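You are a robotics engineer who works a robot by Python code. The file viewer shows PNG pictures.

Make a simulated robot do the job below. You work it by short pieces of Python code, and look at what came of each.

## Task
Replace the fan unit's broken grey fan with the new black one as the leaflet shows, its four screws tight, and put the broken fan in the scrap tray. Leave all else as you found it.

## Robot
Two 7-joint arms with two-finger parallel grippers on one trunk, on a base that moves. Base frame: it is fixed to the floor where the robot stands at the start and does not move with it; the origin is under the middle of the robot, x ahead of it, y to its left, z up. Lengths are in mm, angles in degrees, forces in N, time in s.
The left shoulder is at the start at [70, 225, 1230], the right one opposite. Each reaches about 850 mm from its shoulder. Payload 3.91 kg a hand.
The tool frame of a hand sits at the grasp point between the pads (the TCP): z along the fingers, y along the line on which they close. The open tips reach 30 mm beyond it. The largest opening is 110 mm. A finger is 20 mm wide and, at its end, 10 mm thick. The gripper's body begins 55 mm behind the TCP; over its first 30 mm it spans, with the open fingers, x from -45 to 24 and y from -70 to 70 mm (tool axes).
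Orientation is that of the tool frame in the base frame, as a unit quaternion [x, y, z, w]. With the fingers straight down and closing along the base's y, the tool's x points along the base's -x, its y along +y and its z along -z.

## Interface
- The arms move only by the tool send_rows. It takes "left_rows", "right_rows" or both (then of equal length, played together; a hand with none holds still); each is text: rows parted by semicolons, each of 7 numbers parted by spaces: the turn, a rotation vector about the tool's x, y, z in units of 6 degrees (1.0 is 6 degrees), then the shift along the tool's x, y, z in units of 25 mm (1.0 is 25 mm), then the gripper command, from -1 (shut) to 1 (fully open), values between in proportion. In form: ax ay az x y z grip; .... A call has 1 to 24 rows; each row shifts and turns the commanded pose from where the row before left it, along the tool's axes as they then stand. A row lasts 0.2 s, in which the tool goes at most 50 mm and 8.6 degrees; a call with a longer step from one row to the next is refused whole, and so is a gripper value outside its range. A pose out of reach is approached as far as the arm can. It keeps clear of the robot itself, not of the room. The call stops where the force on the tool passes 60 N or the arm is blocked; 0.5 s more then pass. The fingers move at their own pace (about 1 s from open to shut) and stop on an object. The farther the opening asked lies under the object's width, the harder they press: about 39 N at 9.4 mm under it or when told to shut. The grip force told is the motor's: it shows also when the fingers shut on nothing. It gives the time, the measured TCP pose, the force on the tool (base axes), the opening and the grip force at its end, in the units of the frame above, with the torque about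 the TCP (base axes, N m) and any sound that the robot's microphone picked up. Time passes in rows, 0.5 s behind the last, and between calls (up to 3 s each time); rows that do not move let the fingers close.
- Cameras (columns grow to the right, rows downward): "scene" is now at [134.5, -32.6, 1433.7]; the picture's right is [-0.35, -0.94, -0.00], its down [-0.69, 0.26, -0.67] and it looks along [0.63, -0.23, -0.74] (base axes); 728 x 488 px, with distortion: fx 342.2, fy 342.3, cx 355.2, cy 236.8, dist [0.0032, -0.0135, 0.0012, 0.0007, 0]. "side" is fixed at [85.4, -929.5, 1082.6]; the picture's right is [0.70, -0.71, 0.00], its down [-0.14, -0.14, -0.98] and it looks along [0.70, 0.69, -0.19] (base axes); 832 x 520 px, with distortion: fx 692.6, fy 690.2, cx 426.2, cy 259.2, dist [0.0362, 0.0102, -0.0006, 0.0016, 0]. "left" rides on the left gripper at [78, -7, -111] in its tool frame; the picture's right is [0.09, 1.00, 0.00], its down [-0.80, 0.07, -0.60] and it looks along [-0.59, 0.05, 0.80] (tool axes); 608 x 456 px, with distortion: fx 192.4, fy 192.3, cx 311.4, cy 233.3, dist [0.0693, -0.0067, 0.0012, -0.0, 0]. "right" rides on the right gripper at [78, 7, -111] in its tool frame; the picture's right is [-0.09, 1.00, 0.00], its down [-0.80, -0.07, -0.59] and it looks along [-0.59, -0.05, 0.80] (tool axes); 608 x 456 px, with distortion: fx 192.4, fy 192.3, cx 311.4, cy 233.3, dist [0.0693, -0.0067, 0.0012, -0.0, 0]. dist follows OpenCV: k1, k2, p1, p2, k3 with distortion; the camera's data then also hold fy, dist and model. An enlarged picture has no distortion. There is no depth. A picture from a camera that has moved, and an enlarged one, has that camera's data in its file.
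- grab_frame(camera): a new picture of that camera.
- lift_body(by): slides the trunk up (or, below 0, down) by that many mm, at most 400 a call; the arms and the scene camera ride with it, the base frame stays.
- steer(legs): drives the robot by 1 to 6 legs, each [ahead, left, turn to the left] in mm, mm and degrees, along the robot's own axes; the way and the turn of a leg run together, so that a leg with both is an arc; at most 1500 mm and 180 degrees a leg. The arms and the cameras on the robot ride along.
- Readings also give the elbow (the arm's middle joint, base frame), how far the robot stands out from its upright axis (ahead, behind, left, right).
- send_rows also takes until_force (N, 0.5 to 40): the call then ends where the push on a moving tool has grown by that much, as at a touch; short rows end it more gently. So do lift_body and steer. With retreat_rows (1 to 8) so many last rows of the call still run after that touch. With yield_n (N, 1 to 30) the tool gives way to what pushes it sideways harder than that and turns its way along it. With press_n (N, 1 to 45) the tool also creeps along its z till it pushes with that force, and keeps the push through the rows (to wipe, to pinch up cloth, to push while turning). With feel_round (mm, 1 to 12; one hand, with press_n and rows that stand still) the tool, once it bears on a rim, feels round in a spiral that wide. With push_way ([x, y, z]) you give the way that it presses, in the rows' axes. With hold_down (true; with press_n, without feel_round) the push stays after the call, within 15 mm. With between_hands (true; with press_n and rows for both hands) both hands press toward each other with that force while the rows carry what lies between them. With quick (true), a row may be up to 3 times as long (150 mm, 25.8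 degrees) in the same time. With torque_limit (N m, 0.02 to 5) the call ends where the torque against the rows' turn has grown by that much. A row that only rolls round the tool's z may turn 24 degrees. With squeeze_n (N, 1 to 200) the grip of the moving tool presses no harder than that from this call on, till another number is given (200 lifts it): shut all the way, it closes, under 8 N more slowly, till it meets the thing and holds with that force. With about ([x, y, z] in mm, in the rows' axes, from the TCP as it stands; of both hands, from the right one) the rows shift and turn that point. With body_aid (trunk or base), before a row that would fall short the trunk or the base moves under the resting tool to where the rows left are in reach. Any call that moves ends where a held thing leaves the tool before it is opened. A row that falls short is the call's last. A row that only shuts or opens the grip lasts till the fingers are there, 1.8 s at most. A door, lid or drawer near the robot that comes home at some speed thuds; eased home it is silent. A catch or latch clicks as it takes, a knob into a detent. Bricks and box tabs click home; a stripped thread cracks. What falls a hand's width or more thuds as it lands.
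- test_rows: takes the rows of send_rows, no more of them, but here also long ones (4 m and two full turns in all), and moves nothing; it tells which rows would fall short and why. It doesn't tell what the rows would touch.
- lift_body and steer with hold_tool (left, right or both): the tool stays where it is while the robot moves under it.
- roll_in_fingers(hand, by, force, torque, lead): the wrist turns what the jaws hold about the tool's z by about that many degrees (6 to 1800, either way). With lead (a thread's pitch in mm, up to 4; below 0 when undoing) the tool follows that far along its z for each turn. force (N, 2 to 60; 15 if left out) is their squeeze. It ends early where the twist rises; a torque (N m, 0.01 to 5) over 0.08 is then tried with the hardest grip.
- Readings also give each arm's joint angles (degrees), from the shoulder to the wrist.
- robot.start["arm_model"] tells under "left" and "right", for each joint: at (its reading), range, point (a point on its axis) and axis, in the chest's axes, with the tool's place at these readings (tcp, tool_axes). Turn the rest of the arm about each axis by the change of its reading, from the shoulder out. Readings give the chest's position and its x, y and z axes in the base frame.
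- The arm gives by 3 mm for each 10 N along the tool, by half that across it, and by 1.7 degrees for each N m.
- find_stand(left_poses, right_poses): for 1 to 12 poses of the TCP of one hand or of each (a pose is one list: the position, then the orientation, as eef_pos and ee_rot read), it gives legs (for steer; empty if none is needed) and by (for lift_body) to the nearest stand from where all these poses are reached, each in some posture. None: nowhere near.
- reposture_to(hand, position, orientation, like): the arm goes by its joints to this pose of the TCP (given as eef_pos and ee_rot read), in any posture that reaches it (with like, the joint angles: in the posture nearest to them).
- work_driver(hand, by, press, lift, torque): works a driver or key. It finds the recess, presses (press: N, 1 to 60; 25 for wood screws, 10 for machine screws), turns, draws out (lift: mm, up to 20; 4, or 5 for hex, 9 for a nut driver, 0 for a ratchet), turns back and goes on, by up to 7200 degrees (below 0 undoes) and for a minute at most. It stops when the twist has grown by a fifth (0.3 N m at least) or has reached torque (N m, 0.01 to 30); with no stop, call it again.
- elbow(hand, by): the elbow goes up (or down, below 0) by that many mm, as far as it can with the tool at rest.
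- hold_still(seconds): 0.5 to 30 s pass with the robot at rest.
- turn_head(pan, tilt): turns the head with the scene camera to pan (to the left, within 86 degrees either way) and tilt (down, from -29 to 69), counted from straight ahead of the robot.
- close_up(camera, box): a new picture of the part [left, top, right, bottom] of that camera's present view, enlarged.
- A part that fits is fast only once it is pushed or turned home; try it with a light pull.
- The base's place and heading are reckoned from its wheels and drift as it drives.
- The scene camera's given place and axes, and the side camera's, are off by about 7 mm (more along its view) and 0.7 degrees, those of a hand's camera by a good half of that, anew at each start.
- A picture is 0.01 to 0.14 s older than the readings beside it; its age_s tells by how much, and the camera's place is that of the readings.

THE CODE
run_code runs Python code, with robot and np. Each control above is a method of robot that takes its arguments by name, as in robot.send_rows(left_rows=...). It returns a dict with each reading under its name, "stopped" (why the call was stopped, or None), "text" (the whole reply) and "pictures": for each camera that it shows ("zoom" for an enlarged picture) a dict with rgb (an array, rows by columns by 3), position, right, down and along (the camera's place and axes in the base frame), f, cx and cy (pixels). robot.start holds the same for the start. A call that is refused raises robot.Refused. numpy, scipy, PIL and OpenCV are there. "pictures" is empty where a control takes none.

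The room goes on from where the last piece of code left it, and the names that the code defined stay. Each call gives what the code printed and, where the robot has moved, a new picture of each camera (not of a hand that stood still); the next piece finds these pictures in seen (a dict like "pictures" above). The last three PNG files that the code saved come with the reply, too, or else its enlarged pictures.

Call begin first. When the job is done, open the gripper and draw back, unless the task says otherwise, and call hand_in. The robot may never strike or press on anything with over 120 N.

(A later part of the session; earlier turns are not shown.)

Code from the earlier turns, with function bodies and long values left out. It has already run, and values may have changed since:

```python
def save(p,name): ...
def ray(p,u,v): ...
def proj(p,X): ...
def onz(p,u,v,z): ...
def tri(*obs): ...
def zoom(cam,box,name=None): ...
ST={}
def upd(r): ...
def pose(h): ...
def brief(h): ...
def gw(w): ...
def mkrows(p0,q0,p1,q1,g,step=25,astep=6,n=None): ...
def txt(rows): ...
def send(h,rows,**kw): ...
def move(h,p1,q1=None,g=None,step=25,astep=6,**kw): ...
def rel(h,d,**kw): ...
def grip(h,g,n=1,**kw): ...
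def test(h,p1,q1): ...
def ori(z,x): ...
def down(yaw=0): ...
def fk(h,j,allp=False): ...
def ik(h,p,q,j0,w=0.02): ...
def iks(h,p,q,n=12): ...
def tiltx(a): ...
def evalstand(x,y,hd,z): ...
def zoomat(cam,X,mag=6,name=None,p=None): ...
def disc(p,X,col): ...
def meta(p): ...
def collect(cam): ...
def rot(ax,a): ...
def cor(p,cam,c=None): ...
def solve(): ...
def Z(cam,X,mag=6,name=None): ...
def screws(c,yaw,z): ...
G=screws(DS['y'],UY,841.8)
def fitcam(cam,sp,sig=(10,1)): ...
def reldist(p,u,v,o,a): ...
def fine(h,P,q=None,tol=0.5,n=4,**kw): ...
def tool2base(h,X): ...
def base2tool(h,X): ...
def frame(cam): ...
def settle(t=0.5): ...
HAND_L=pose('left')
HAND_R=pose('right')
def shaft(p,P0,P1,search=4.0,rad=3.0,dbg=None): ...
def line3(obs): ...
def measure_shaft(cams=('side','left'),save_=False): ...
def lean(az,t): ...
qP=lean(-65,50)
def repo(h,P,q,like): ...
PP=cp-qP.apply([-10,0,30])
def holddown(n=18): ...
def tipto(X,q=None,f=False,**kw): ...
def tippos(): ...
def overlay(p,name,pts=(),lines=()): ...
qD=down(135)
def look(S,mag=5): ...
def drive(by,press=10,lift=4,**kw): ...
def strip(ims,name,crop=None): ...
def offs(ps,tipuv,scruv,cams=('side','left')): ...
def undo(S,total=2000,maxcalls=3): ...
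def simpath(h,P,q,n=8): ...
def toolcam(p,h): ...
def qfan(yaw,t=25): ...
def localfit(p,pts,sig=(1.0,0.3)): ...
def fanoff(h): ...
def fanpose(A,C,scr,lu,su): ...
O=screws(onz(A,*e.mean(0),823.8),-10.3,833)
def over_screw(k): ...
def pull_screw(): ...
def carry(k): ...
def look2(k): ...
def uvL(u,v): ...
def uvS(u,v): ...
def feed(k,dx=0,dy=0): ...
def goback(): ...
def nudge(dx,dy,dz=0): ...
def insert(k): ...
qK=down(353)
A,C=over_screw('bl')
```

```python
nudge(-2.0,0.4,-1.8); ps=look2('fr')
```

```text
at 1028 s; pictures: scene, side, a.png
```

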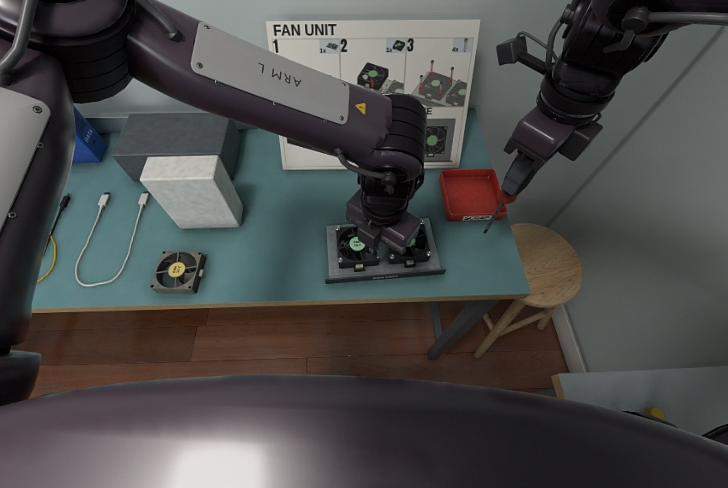

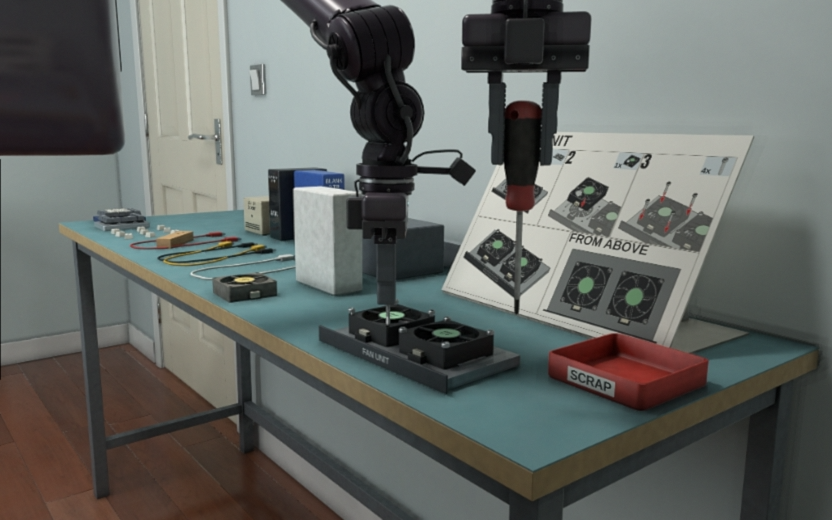

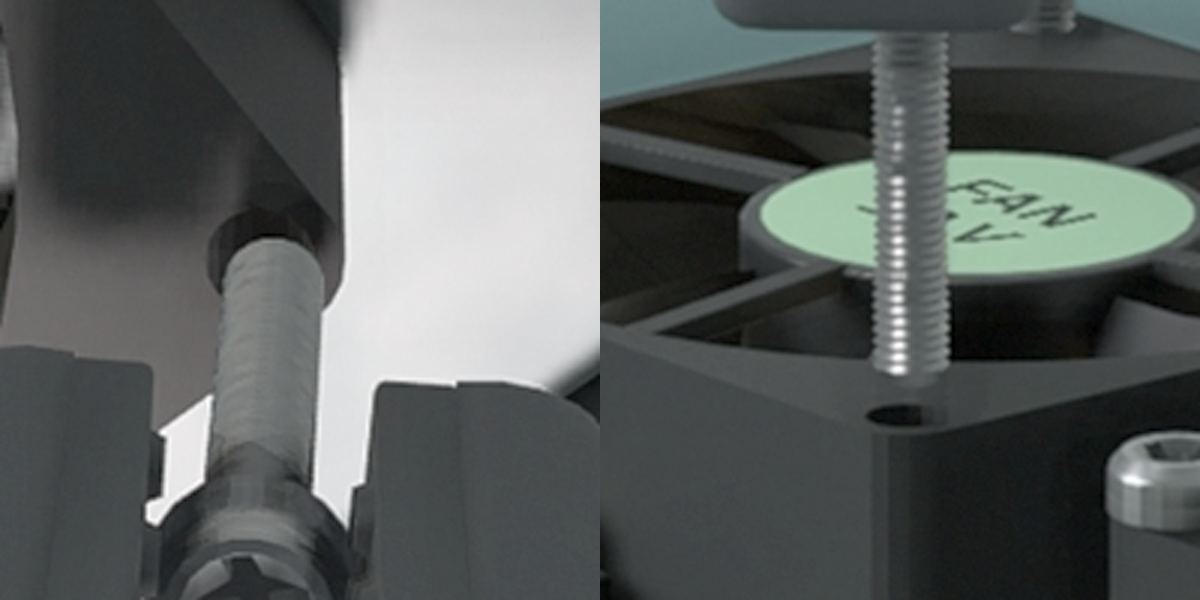

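```python
nudge(-0.4,-0.7,-0.5); r=insert('fr')
```

```text
left [ 623.9 -338.5  890.1] z [-0.002, 0.001, -1.0] x [0.702, -0.712, -0.002] F [0.2, 0.8, -0.6] T [-0.02, -0.01, -0.05] w 7.9 gf 29.3 j [106.1, -0.6, -122.0, 94.7, -56.8, 13.4, -30.6] stop None
at 1031 s; pictures: scene, left, side, a.png
```

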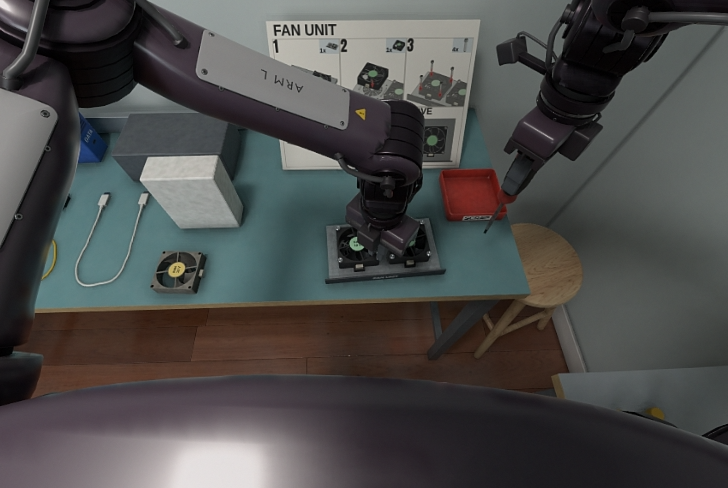

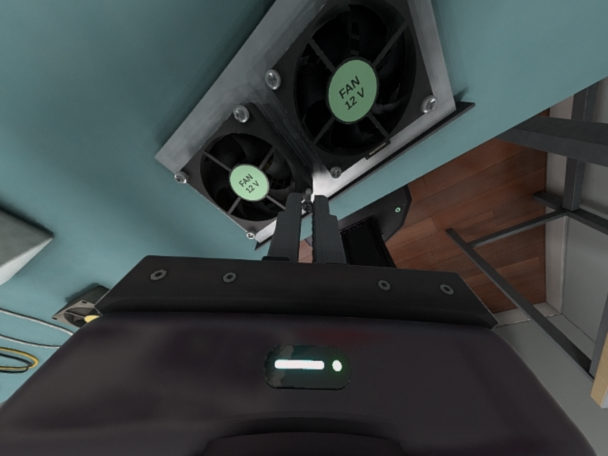

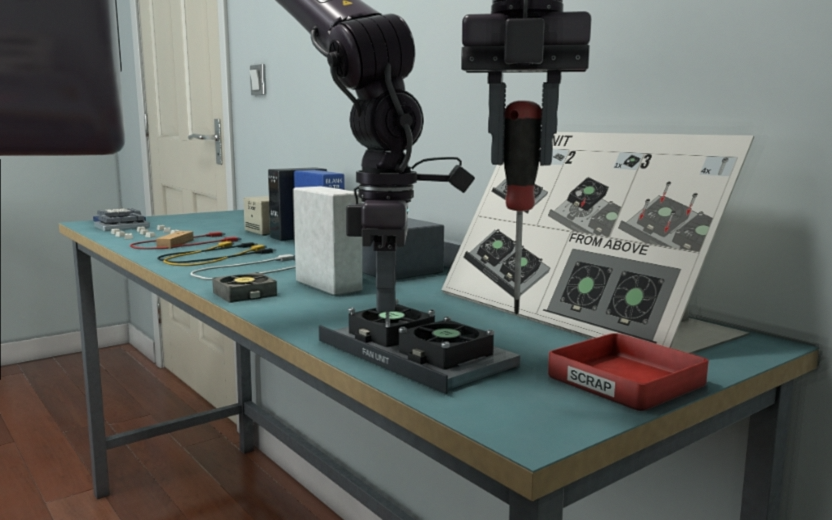

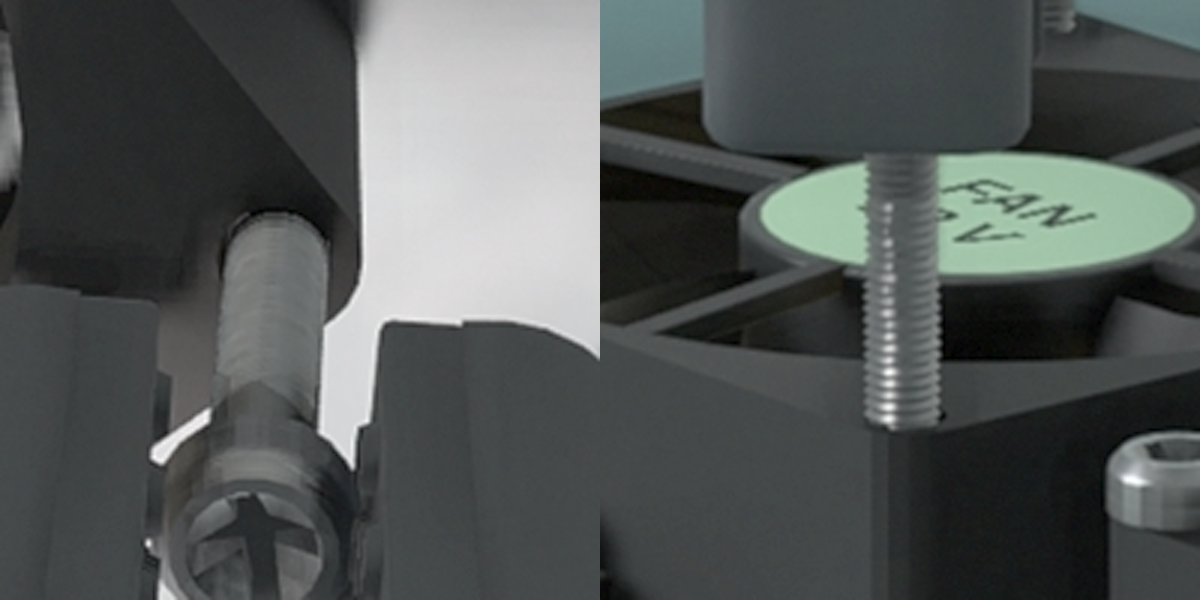

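```python
C=feed('fr',0.2,-0.2)
p=pose('left')[0]; move('left',[p[0],p[1],950]); move('left',[650,-230,1020],down(170))
qm=down(250)*rot('y',-35); move('left',[640,-240,1030],qm); brief('left')
PB=HAND_L[0]+HAND_L[1].apply([0,0,-90]); move('left',PB,HAND_L[1],g=gw(60)); brief('left')
B=Z('right',tool2base('right',[0,0,20]),3,'a.png'); Bt=toolcam(B,'right')
print([(a,proj(Bt,[15.3*np.cos(np.radians(a)),15.3*np.sin(np.radians(a)),-16]).round().tolist()) for a in (0,20,25,30,35)])
```

```text
left [ 624.2 -338.8  870.5] z [-0.003, -0.001, -1.0] x [0.702, -0.712, -0.001] F [-0.8, -1.4, -0.2] T [0.03, -0.01, -0.01] w 7.8 gf 30.3 j [103.7, -1.4, -123.5, 92.9, -55.5, 12.0, -31.4] stop None
left [ 638.4 -241.4 1029.9] z [-0.202, -0.538, -0.818] x [0.282, 0.768, -0.575] F [1.5, -0.6, 0.1] T [0.02, 0.01, -0.02] w 19.8 gf 0.1 j [101.7, 51.3, -99.6, 116.7, -55.3, 24.8, 63.2] stop None
left [ 623.9 -251.5 1015.3] z [0.558, -0.828, -0.062] x [-0.033, 0.053, -0.998] F [0.0, 0.1, 0.2] T [0.01, 0.0, 0.03] w 59.8 gf 0.1 j [55.5, 67.1, -110.9, 135.4, 38.9, -9.8, 44.3] stop None
[(0, [300.0, 256.0]), (20, [325.0, 258.0]), (25, [331.0, 259.0]), (30, [337.0, 261.0]), (35, [343.0, 264.0])]
at 1046 s; pictures: scene, left, side, b.png, a.png
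```

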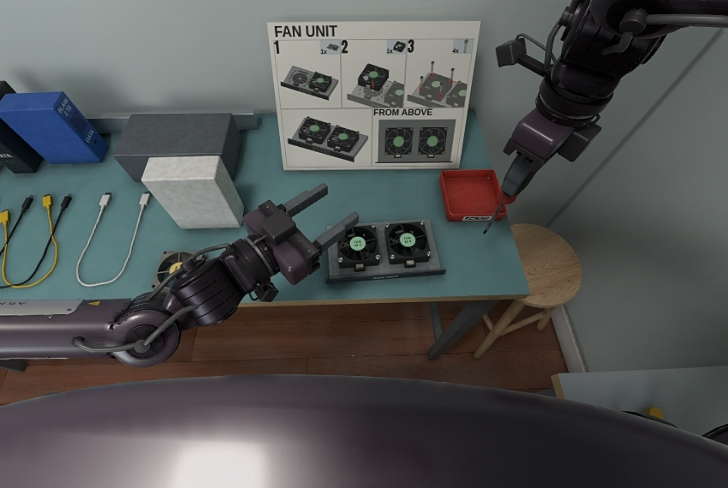

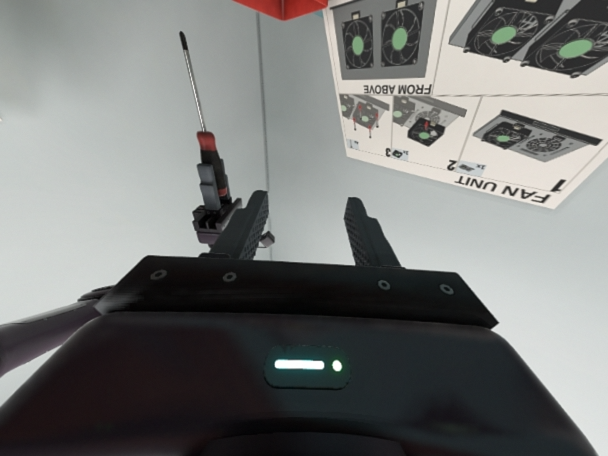

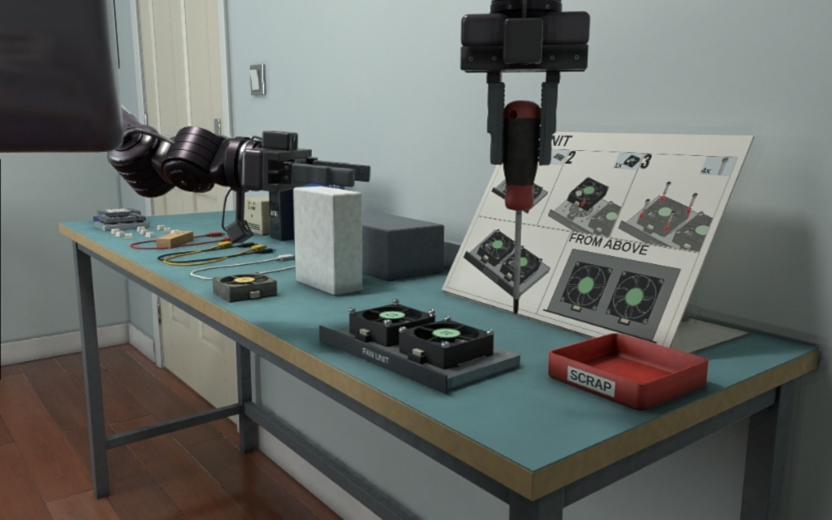

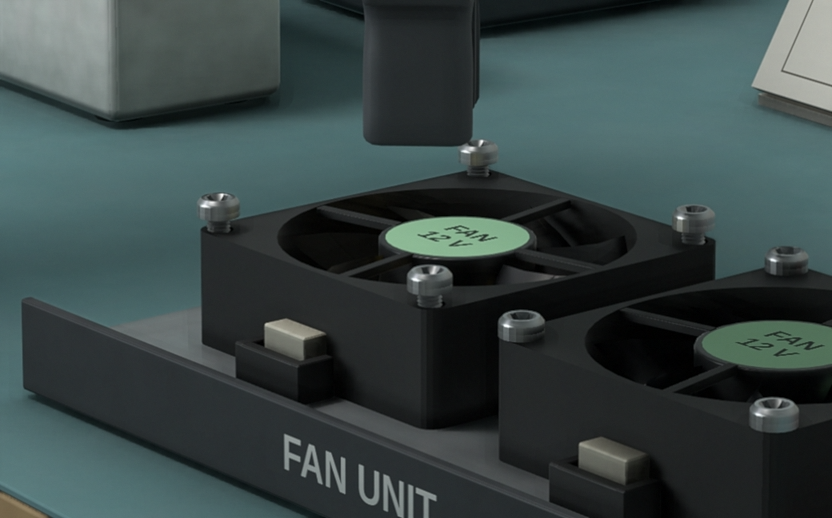

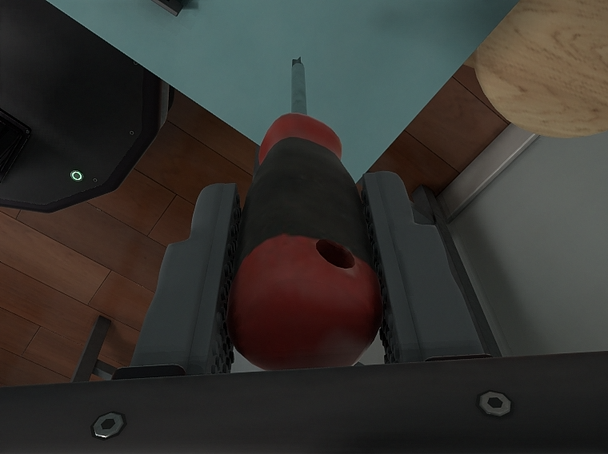

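```python
def to_handover(roll):
    move('right',HAND_R[0]+[0,-60,0],down(134.4+roll)); fine('right',HAND_R[0],rot('z',roll)*HAND_R[1])
    move('left',HAND_L[0]+HAND_L[1].apply([0,0,-25]),HAND_L[1],until_force=5); fine('left',HAND_L[0],HAND_L[1],until_force=5); settle()
    brief('left');brief('right')
    A=Z('left',tool2base('left',[11,0,19]),3,'a.png'); C=Z('side',tool2base('left',[0,0,19]),5,'b.png')
    print('neck expected',proj(toolcam(A,'left'),[[11,0,19.3],[60,0,22.8]])); return A,C
A,C=to_handover(28)
```

```text
left [ 672.7 -327.1 1010. ] z [0.552, -0.832, -0.055] x [-0.039, 0.04, -0.998] F [-0.6, -0.5, 0.7] T [0.01, 0.0, 0.0] w 59.8 gf 0.0 j [58.6, 50.0, -105.0, 122.7, 35.1, -18.4, 51.7] stop None
right [ 683.  -344.8 1069.8] z [0.003, -0.005, -1.0] x [0.952, -0.306, 0.005] F [0.4, 0.1, -0.7] T [-0.01, -0.03, 0.0] w 33.3 gf 38.3 j [124.9, 13.9, -115.2, 94.9, -71.4, 31.8, -3.7] stop None
neck expected [[309.97 224.74]
 [328.69 -18.89]]
at 1059 s; pictures: scene, right, left, side, a.png, b.png
```

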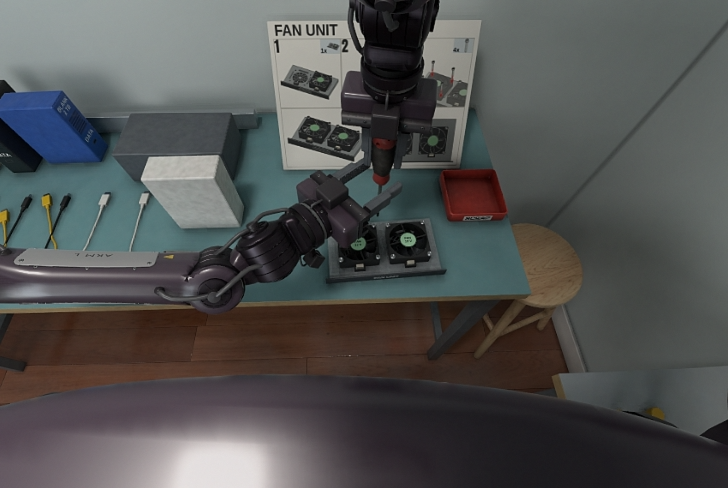

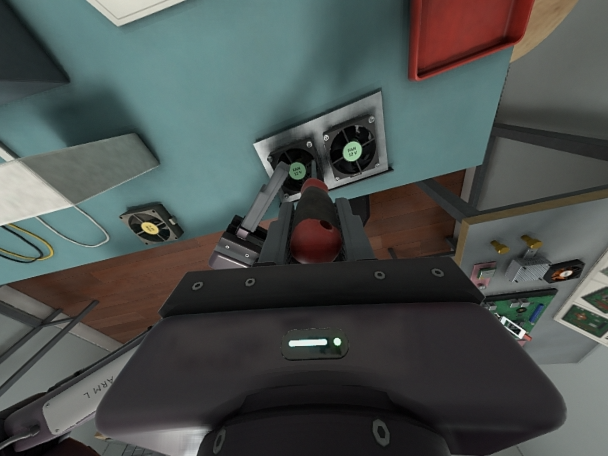

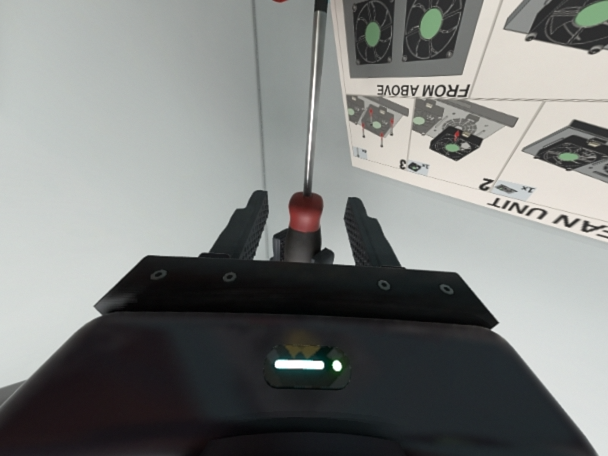

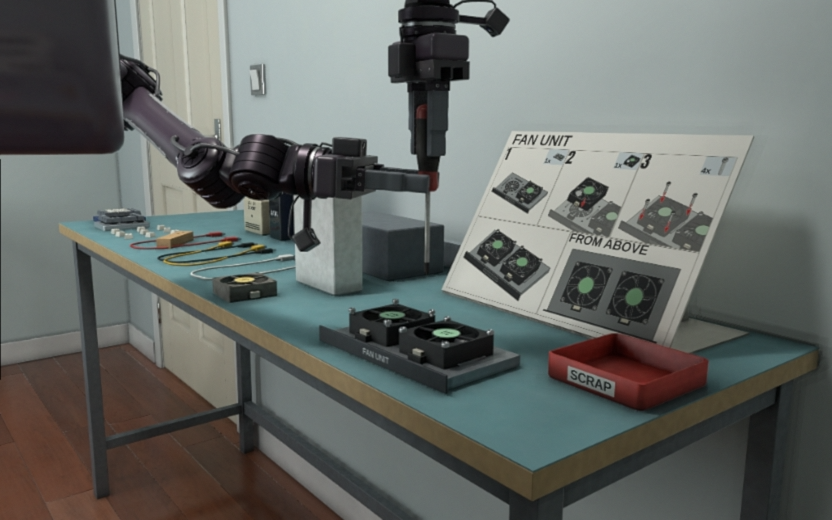

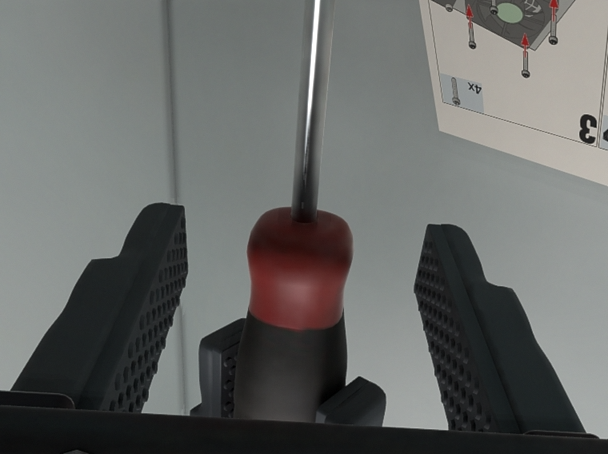

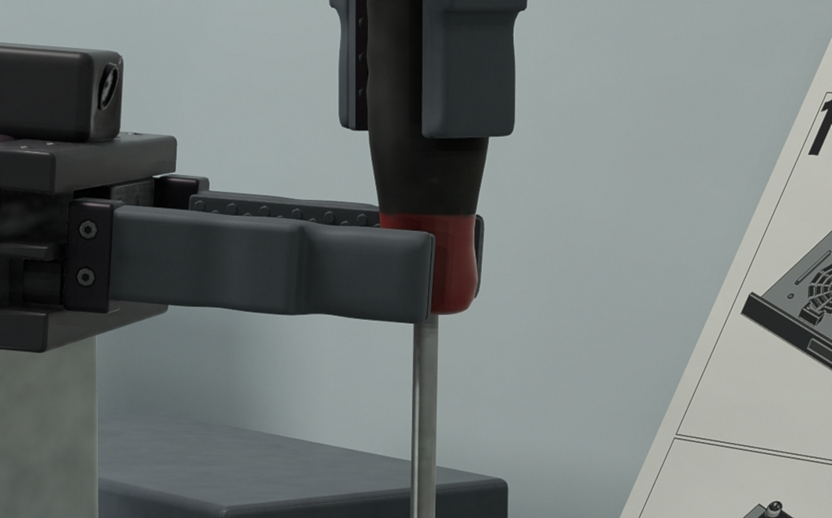

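```python
move('left',tool2base('left',[0.8,-1.4,2.5])); 
grip('left',-1,squeeze_n=8); grip('left',-1,squeeze_n=200); settle(); brief('left'); brief('right')
assert 24<ST['left_gripper_width']<29
grip('right',gw(48)); p,q=pose('right'); move('right',p,rot('z',-28)*q); grip('right',gw(41)); settle(); brief('right')
nk=tool2base('right',[0,0,73])
def checkgrip():
    C=Z('side',nk+[0,0,80],5,'a.png');C2=Z('side',nk+[0,0,-40],5,'b.png'); B=Z('right',nk+[0,0,10],3,'c.png')
    print(proj(C,[tool2base('right',[0,0,z]) for z in(-50,0,30)]),proj(C2,[tool2base('right',[0,0,z]) for z in(72,176)]),proj(toolcam(B,'right'),[[0,0,z] for z in(0,72,176)]))
checkgrip()
```

```text
left [ 672.8 -330.7 1007.4] z [0.556, -0.829, -0.056] x [-0.041, 0.04, -0.998] F [2.5, 1.4, 0.4] T [-0.04, 0.0, 0.06] w 25.8 gf 36.3 j [58.1, 49.3, -104.6, 122.2, 35.2, -18.5, 51.5] stop None
right [ 682.5 -346.1 1069.5] z [-0.001, -0.008, -1.0] x [0.953, -0.304, 0.001] F [-1.7, -0.7, -0.2] T [-0.12, 0.12, -0.02] w 33.3 gf 38.5 j [125.0, 13.8, -115.3, 94.7, -71.6, 32.0, -3.8] stop None
right [ 684.  -344.2 1069.5] z [-0.0, -0.011, -1.0] x [0.699, -0.715, 0.008] F [-0.1, 0.6, -0.7] T [-0.01, 0.04, 0.0] w 41.0 gf 0.0 j [124.6, 13.6, -115.0, 94.4, -72.2, 31.9, 23.8] stop None
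[[415.39  71.95]
 [413.43 288.66]
 [412.28 416.43]] [[419.17  90.71]
 [415.37 511.88]] [[307.15 334.71]
 [303.33 211.07]
 [300.56 121.41]]
at 1069 s; pictures: scene, right, left, side, a.png, b.png, c.png
```

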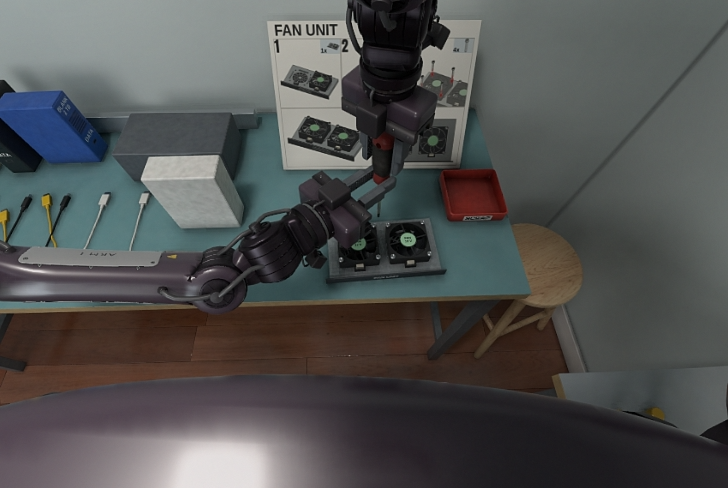

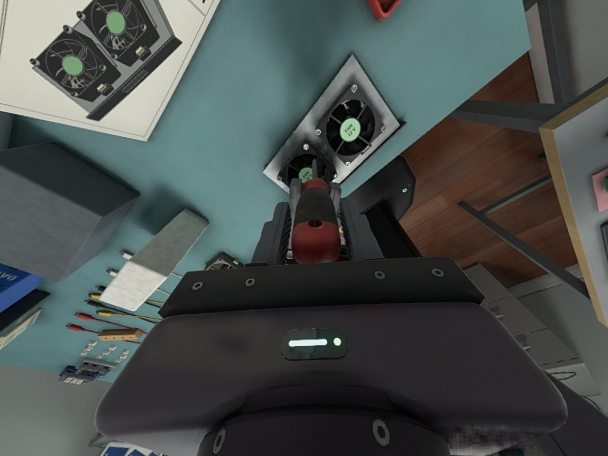

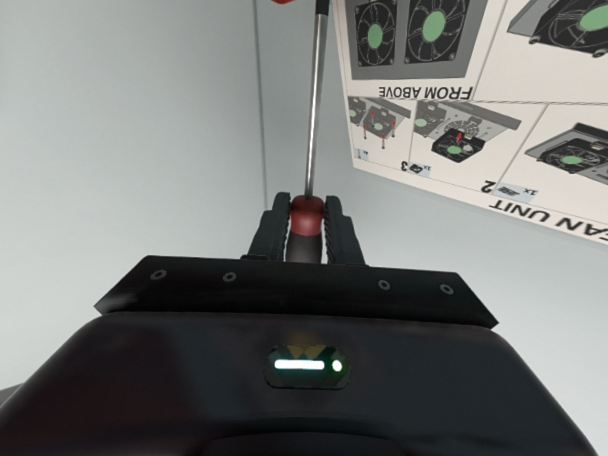

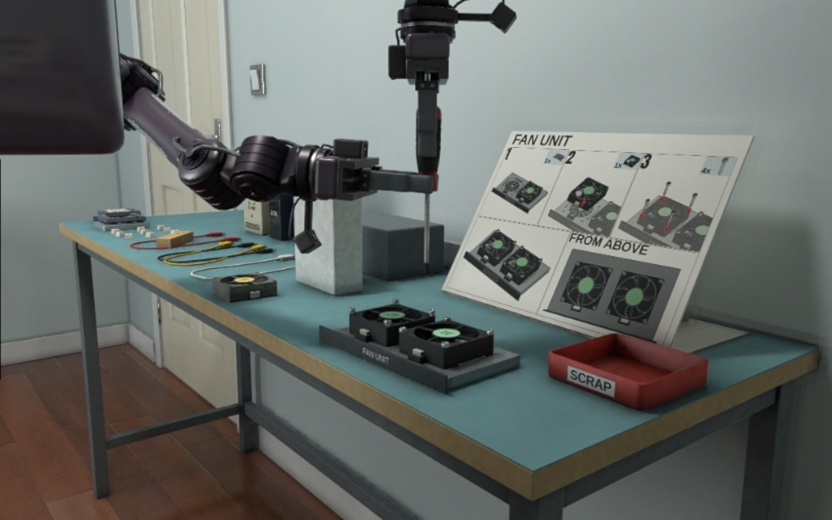

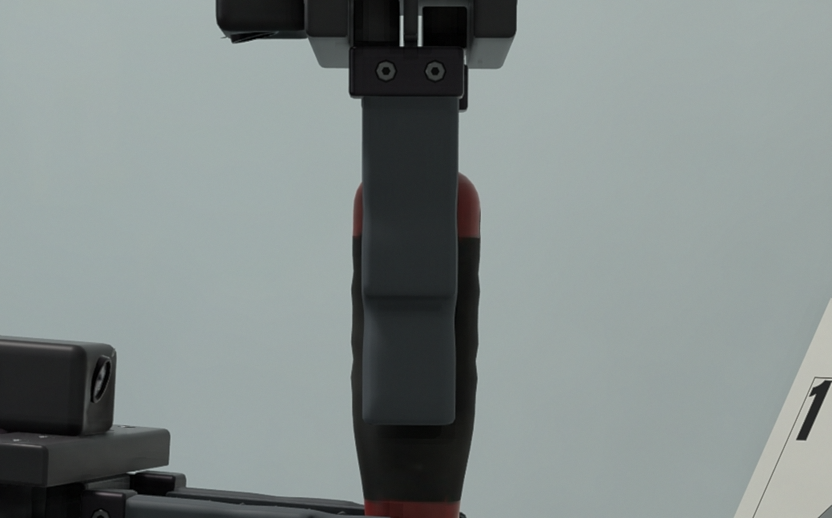

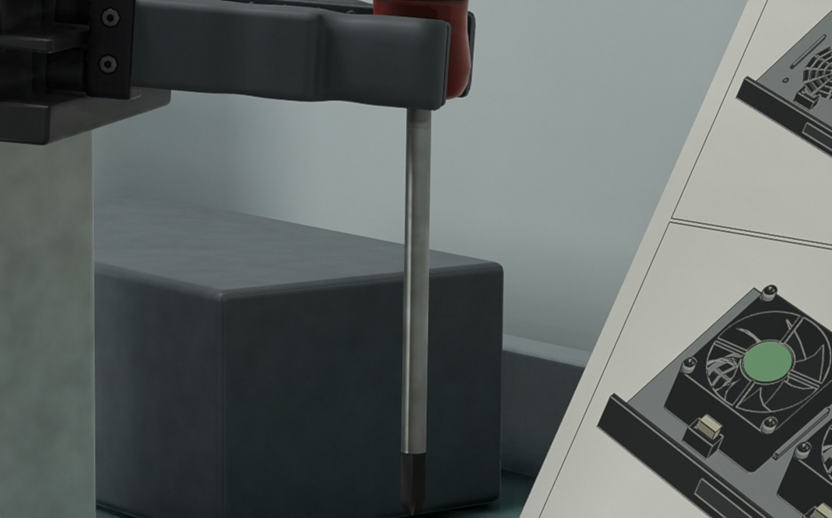

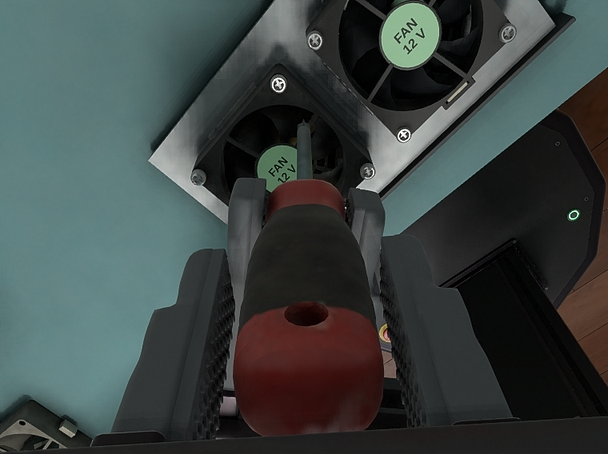

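```python
p,q=pose('right'); move('right',tool2base('right',[0.5,0.3,0]),q*rot('y',-0.3)*rot('x',-0.3))
grip('right',-1,squeeze_n=10); grip('right',-1,squeeze_n=200); settle(); brief('right'); brief('left')
assert 30<ST['right_gripper_width']<33
HAND_L2=pose('left'); HAND_R2=pose('right')
grip('left',gw(60)); move('left',tool2base('left',[0,0,-90])); 
move('right',[690,-420,1100],down(135)); grip('left',-1)
move('left',[650,-200,1040])
repo('left',[660,-200,1030],qP,[52,73,-54,136,-46,-9,-93])
move('left',PP+[0,0,50],qP); fine('left',PP+[0,0,14],qP); brief('left')
A=Z('left',[670,-300,830],2,'a.png')
```

```text
right [ 684.1 -346.5 1070.1] z [-0.007, -0.006, -1.0] x [0.696, -0.718, -0.001] F [0.3, 0.0, 0.4] T [-0.01, -0.05, 0.07] w 31.7 gf 38.5 j [124.5, 13.7, -115.0, 94.1, -72.3, 32.2, 23.6] stop None
left [ 672.3 -329.5 1008.2] z [0.551, -0.832, -0.057] x [-0.042, 0.04, -0.998] F [0.1, -0.4, -0.2] T [0.02, 0.05, -0.03] w 25.8 gf 36.0 j [59.3, 49.2, -105.9, 122.3, 35.5, -18.7, 52.1] stop None
left [ 660.3 -199.3 1029.4] z [0.319, -0.695, -0.645] x [0.275, -0.583, 0.765] F [-0.2, -0.4, -0.3] T [0.01, -0.01, 0.02] w 0.1 gf 30.3 j [53.1, 73.6, -57.0, 136.0, -44.5, -9.4, -93.5] stop None
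left [ 707.8 -239.9  853.1] z [0.316, -0.7, -0.64] x [0.267, -0.582, 0.768] F [0.3, -0.6, 0.6] T [-0.03, 0.0, 0.01] w 0.1 gf 30.1 j [38.8, 54.8, -69.8, 108.8, -24.2, -13.2, -122.7] stop None
at 1085 s; pictures: scene, right, left, side, a.png
```

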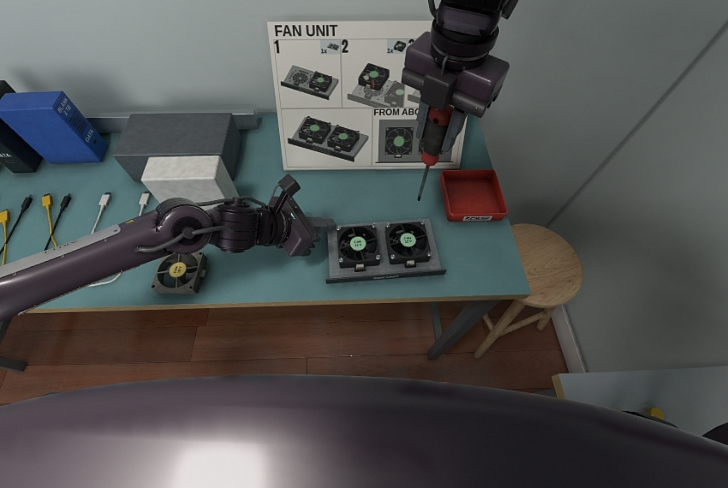

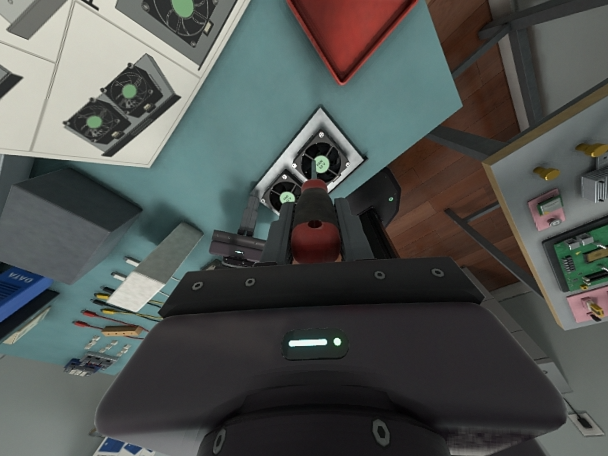

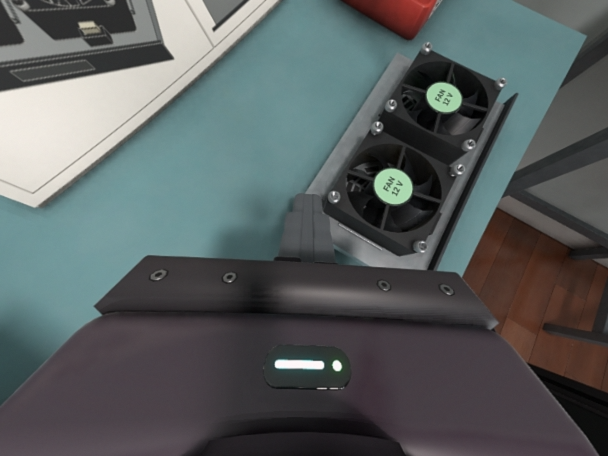

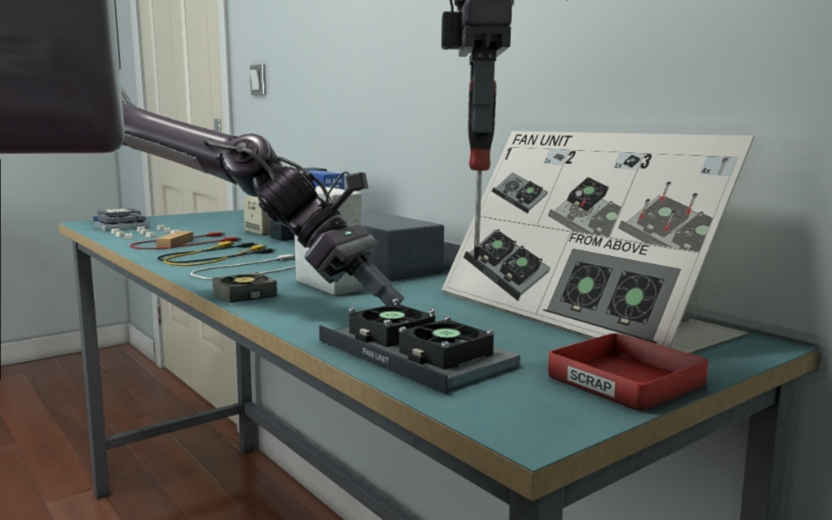

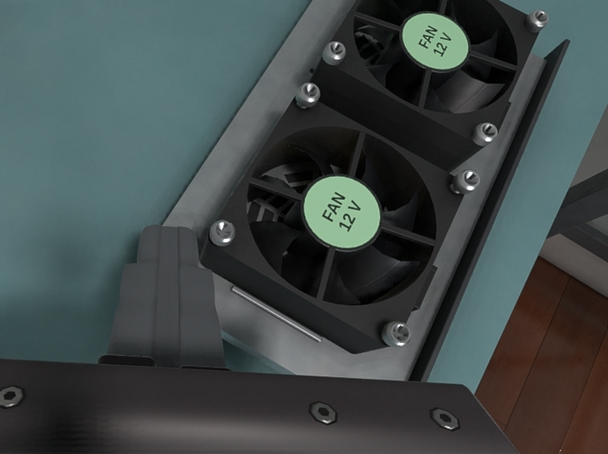

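```python
r=move('left',PP+[0,0,-6],qP,until_force=4,step=3); r=holddown(20)
TIP=np.array([0.0,0.3,177.0])
G3={k:G[k]+[0.4,-0.2,3] for k in G}
tipto(G3['fr']+[0,0,40],qD); tipto(G3['fr']+[0,0,6],qD,f=True); settle(); brief('right')
ps=look(G3['fr'])
```

```text
STOP stopped in row 7 (left hand): the force on the tool changed by as much as was asked; the commanded pose now lies on the row's line, as far along as the tool got
left [ 709.4 -242.3  841.3] z [0.338, -0.71, -0.619] x [0.26, -0.561, 0.786] F [-1.0, 1.0, 20.9] T [-0.32, -0.18, 0.01] w 0.1 gf 31.0 j [36.9, 53.8, -70.5, 106.7, -20.2, -12.2, -125.4] stop None
right [ 625.1 -339.6 1029.1] z [-0.001, -0.002, -1.0] x [0.705, -0.709, 0.001] F [-0.1, 0.5, -1.0] T [-0.01, 0.0, 0.0] w 31.8 gf 38.2 j [124.5, 17.6, -116.7, 109.4, -64.7, 25.8, 35.0] stop None
at 1093 s; pictures: scene, right, left, side, side.png, left.png, right.png
```

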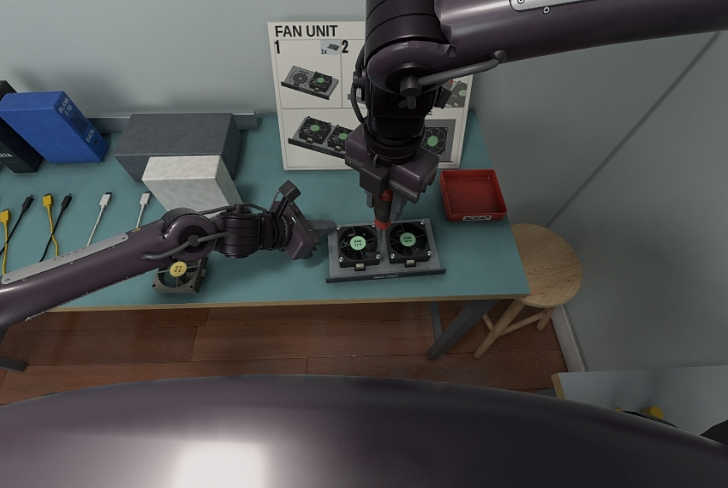

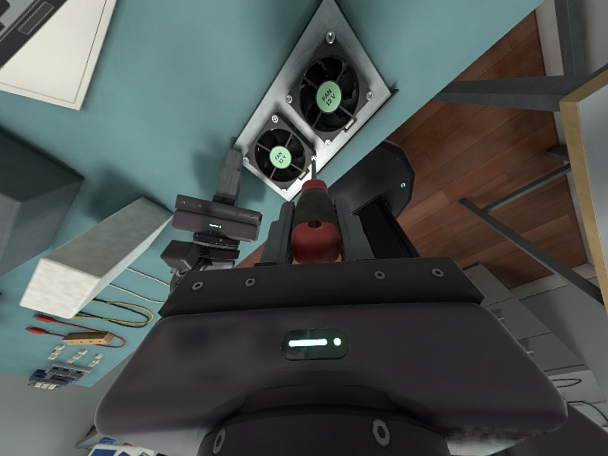

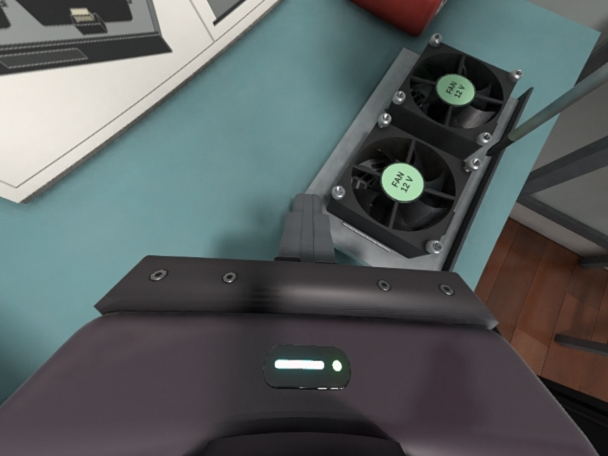

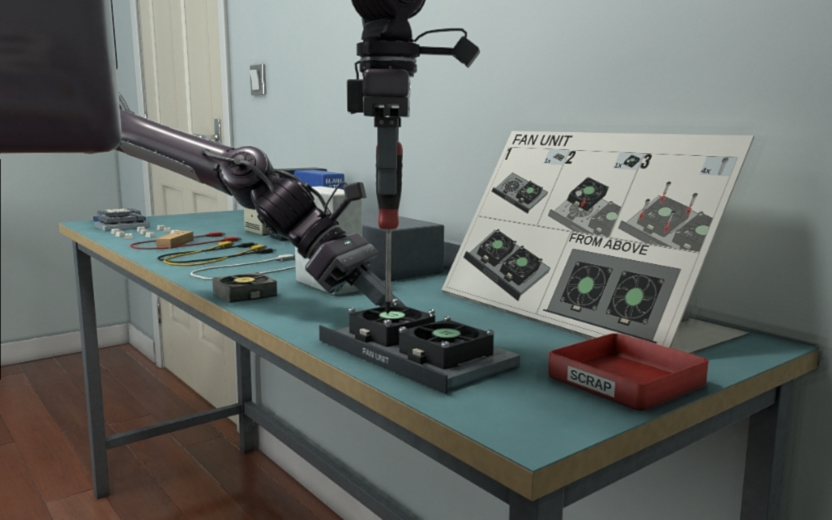

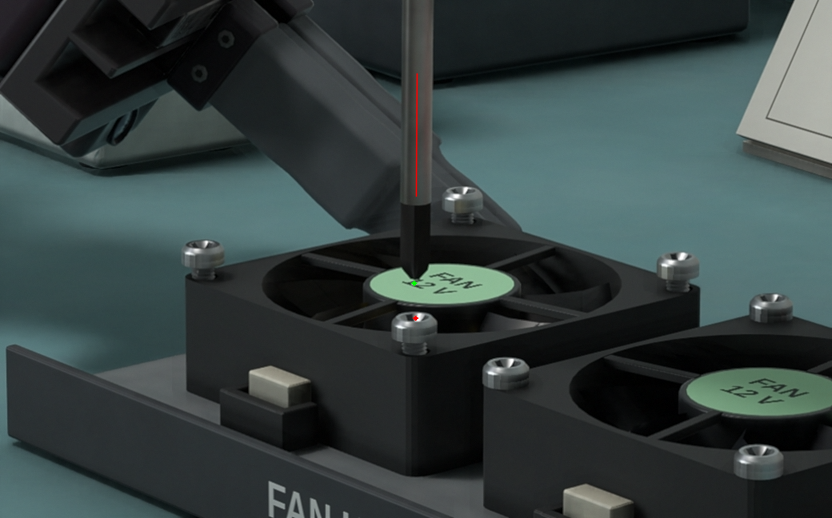

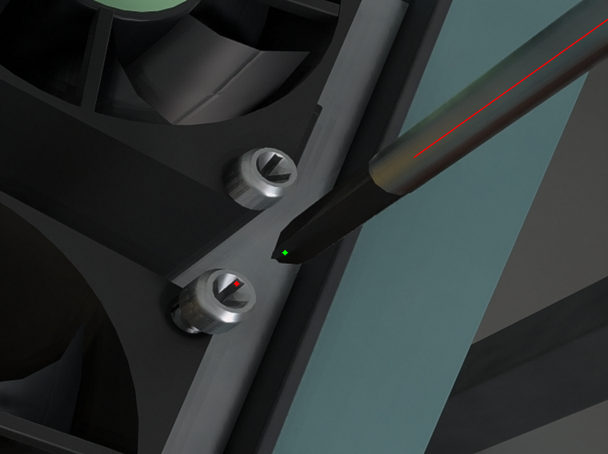

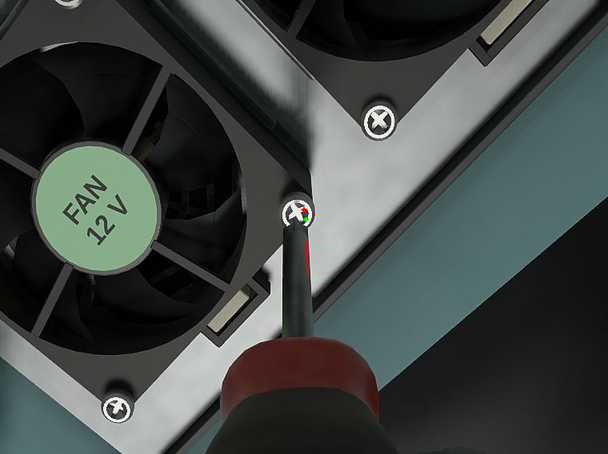

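```python
def doup(S,torque=0.6,maxcalls=4):
    a=[];b=[];done=0
    for i in range(maxcalls):
        r=drive(2000,press=10,torque=torque); done+=r.get('turned',0)
        a.append(Z('side',S+[0,0,8])['rgb']); b.append(Z('left',S+[0,0,8])['rgb'])
        if r['stopped']: break
    strip(a,'a.png',(316,140,516,380)); strip(b,'b.png',(154,80,454,380)); print('total',done); brief('right'); return r
rel('right',[0,0,-2])
r=doup(G['fr'],maxcalls=2)
```

```text
drive {'turned': 958.0} stopped: None | tail: ['turned: 958.0'] pos [ 623.1 -340.  1021.1] z [-0.001, -0.004] wall 164
drive {'turned': 762.0} stopped: the twist has grown | tail: ['turned: 762.0\nstopped: the twist has grown'] pos [ 625.5 -338.8 1015.5] z [-0.002, -0.007] wall 93
total 1720.0
right [ 625.5 -338.8 1015.5] z [-0.002, -0.007, -1.0] x [-0.025, -1.0, 0.007] F [-0.2, 1.4, 0.4] T [0.09, 0.03, -0.06] w 31.3 gf 37.2 j [109.8, 20.8, -103.2, 106.9, -79.2, 15.8, 76.7] stop the twist has grown
at 1196 s; pictures: scene, right, side, a.png, b.png
```

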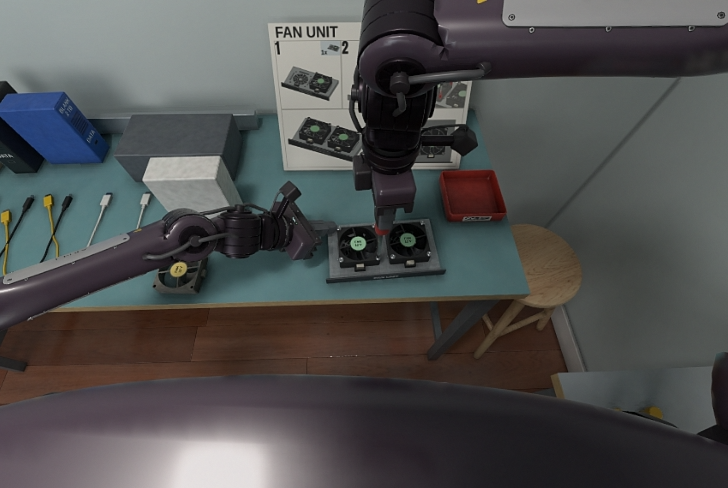

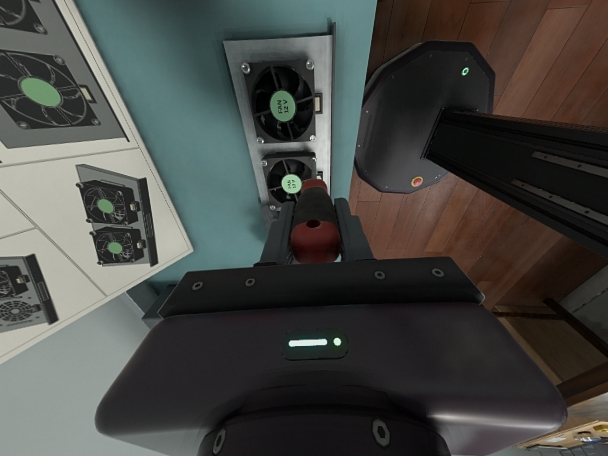

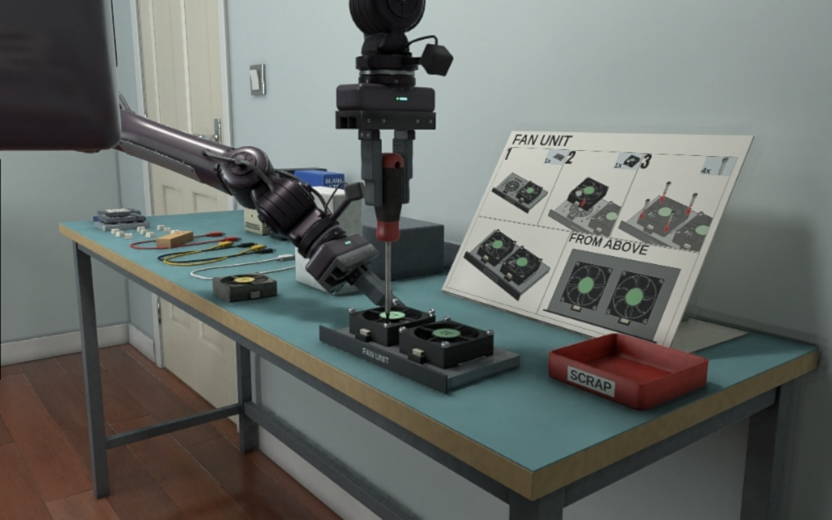

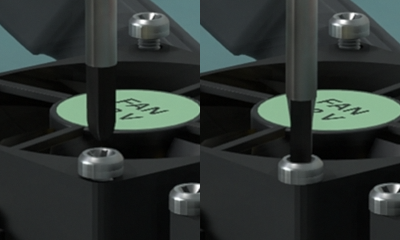

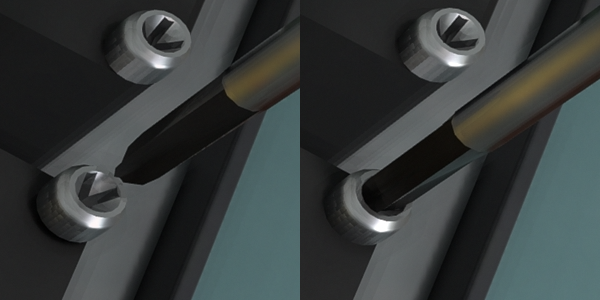

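```python
def yawof(h):
    x=pose(h)[1].as_matrix()[:,0]; return np.degrees(np.arctan2(-x[1],-x[0]))%360
def probe(tmax=0.6,step=2,n=20,press=15):
    r=send('right',[[0]*6+[-1]]*8,press_n=press); y0=yawof('right'); out=[]
    for i in range(n):
        r=send('right',[[0,0,step/6,0,0,0,-1]]+[[0]*6+[-1]]*2,press_n=press)
        T=ST['right_ft_torque'][2]; out.append((round((y0-yawof('right')+180)%360-180,1),T,ST['right_wrist_force'][2],ST['right_gripper_width']))
        if 'sound' in r['text'] or 'heard' in r['text']: print(r['text'][-200:])
        if abs(T)>=tmax or r['stopped']: break
    print([tuple(float(v) for v in o) for o in out]); return out
a=[Z('left',G['fr']+[0,0,8])['rgb']]
o=probe(0.55)
a.append(Z('left',G['fr']+[0,0,8])['rgb']); strip(a,'b.png',(154,80,454,380))
```

```text
[(2.0, 0.15, 14.8, 31.3), (2.4, 0.84, 14.2, 31.3)]
at 1199 s; pictures: scene, side, b.png
```

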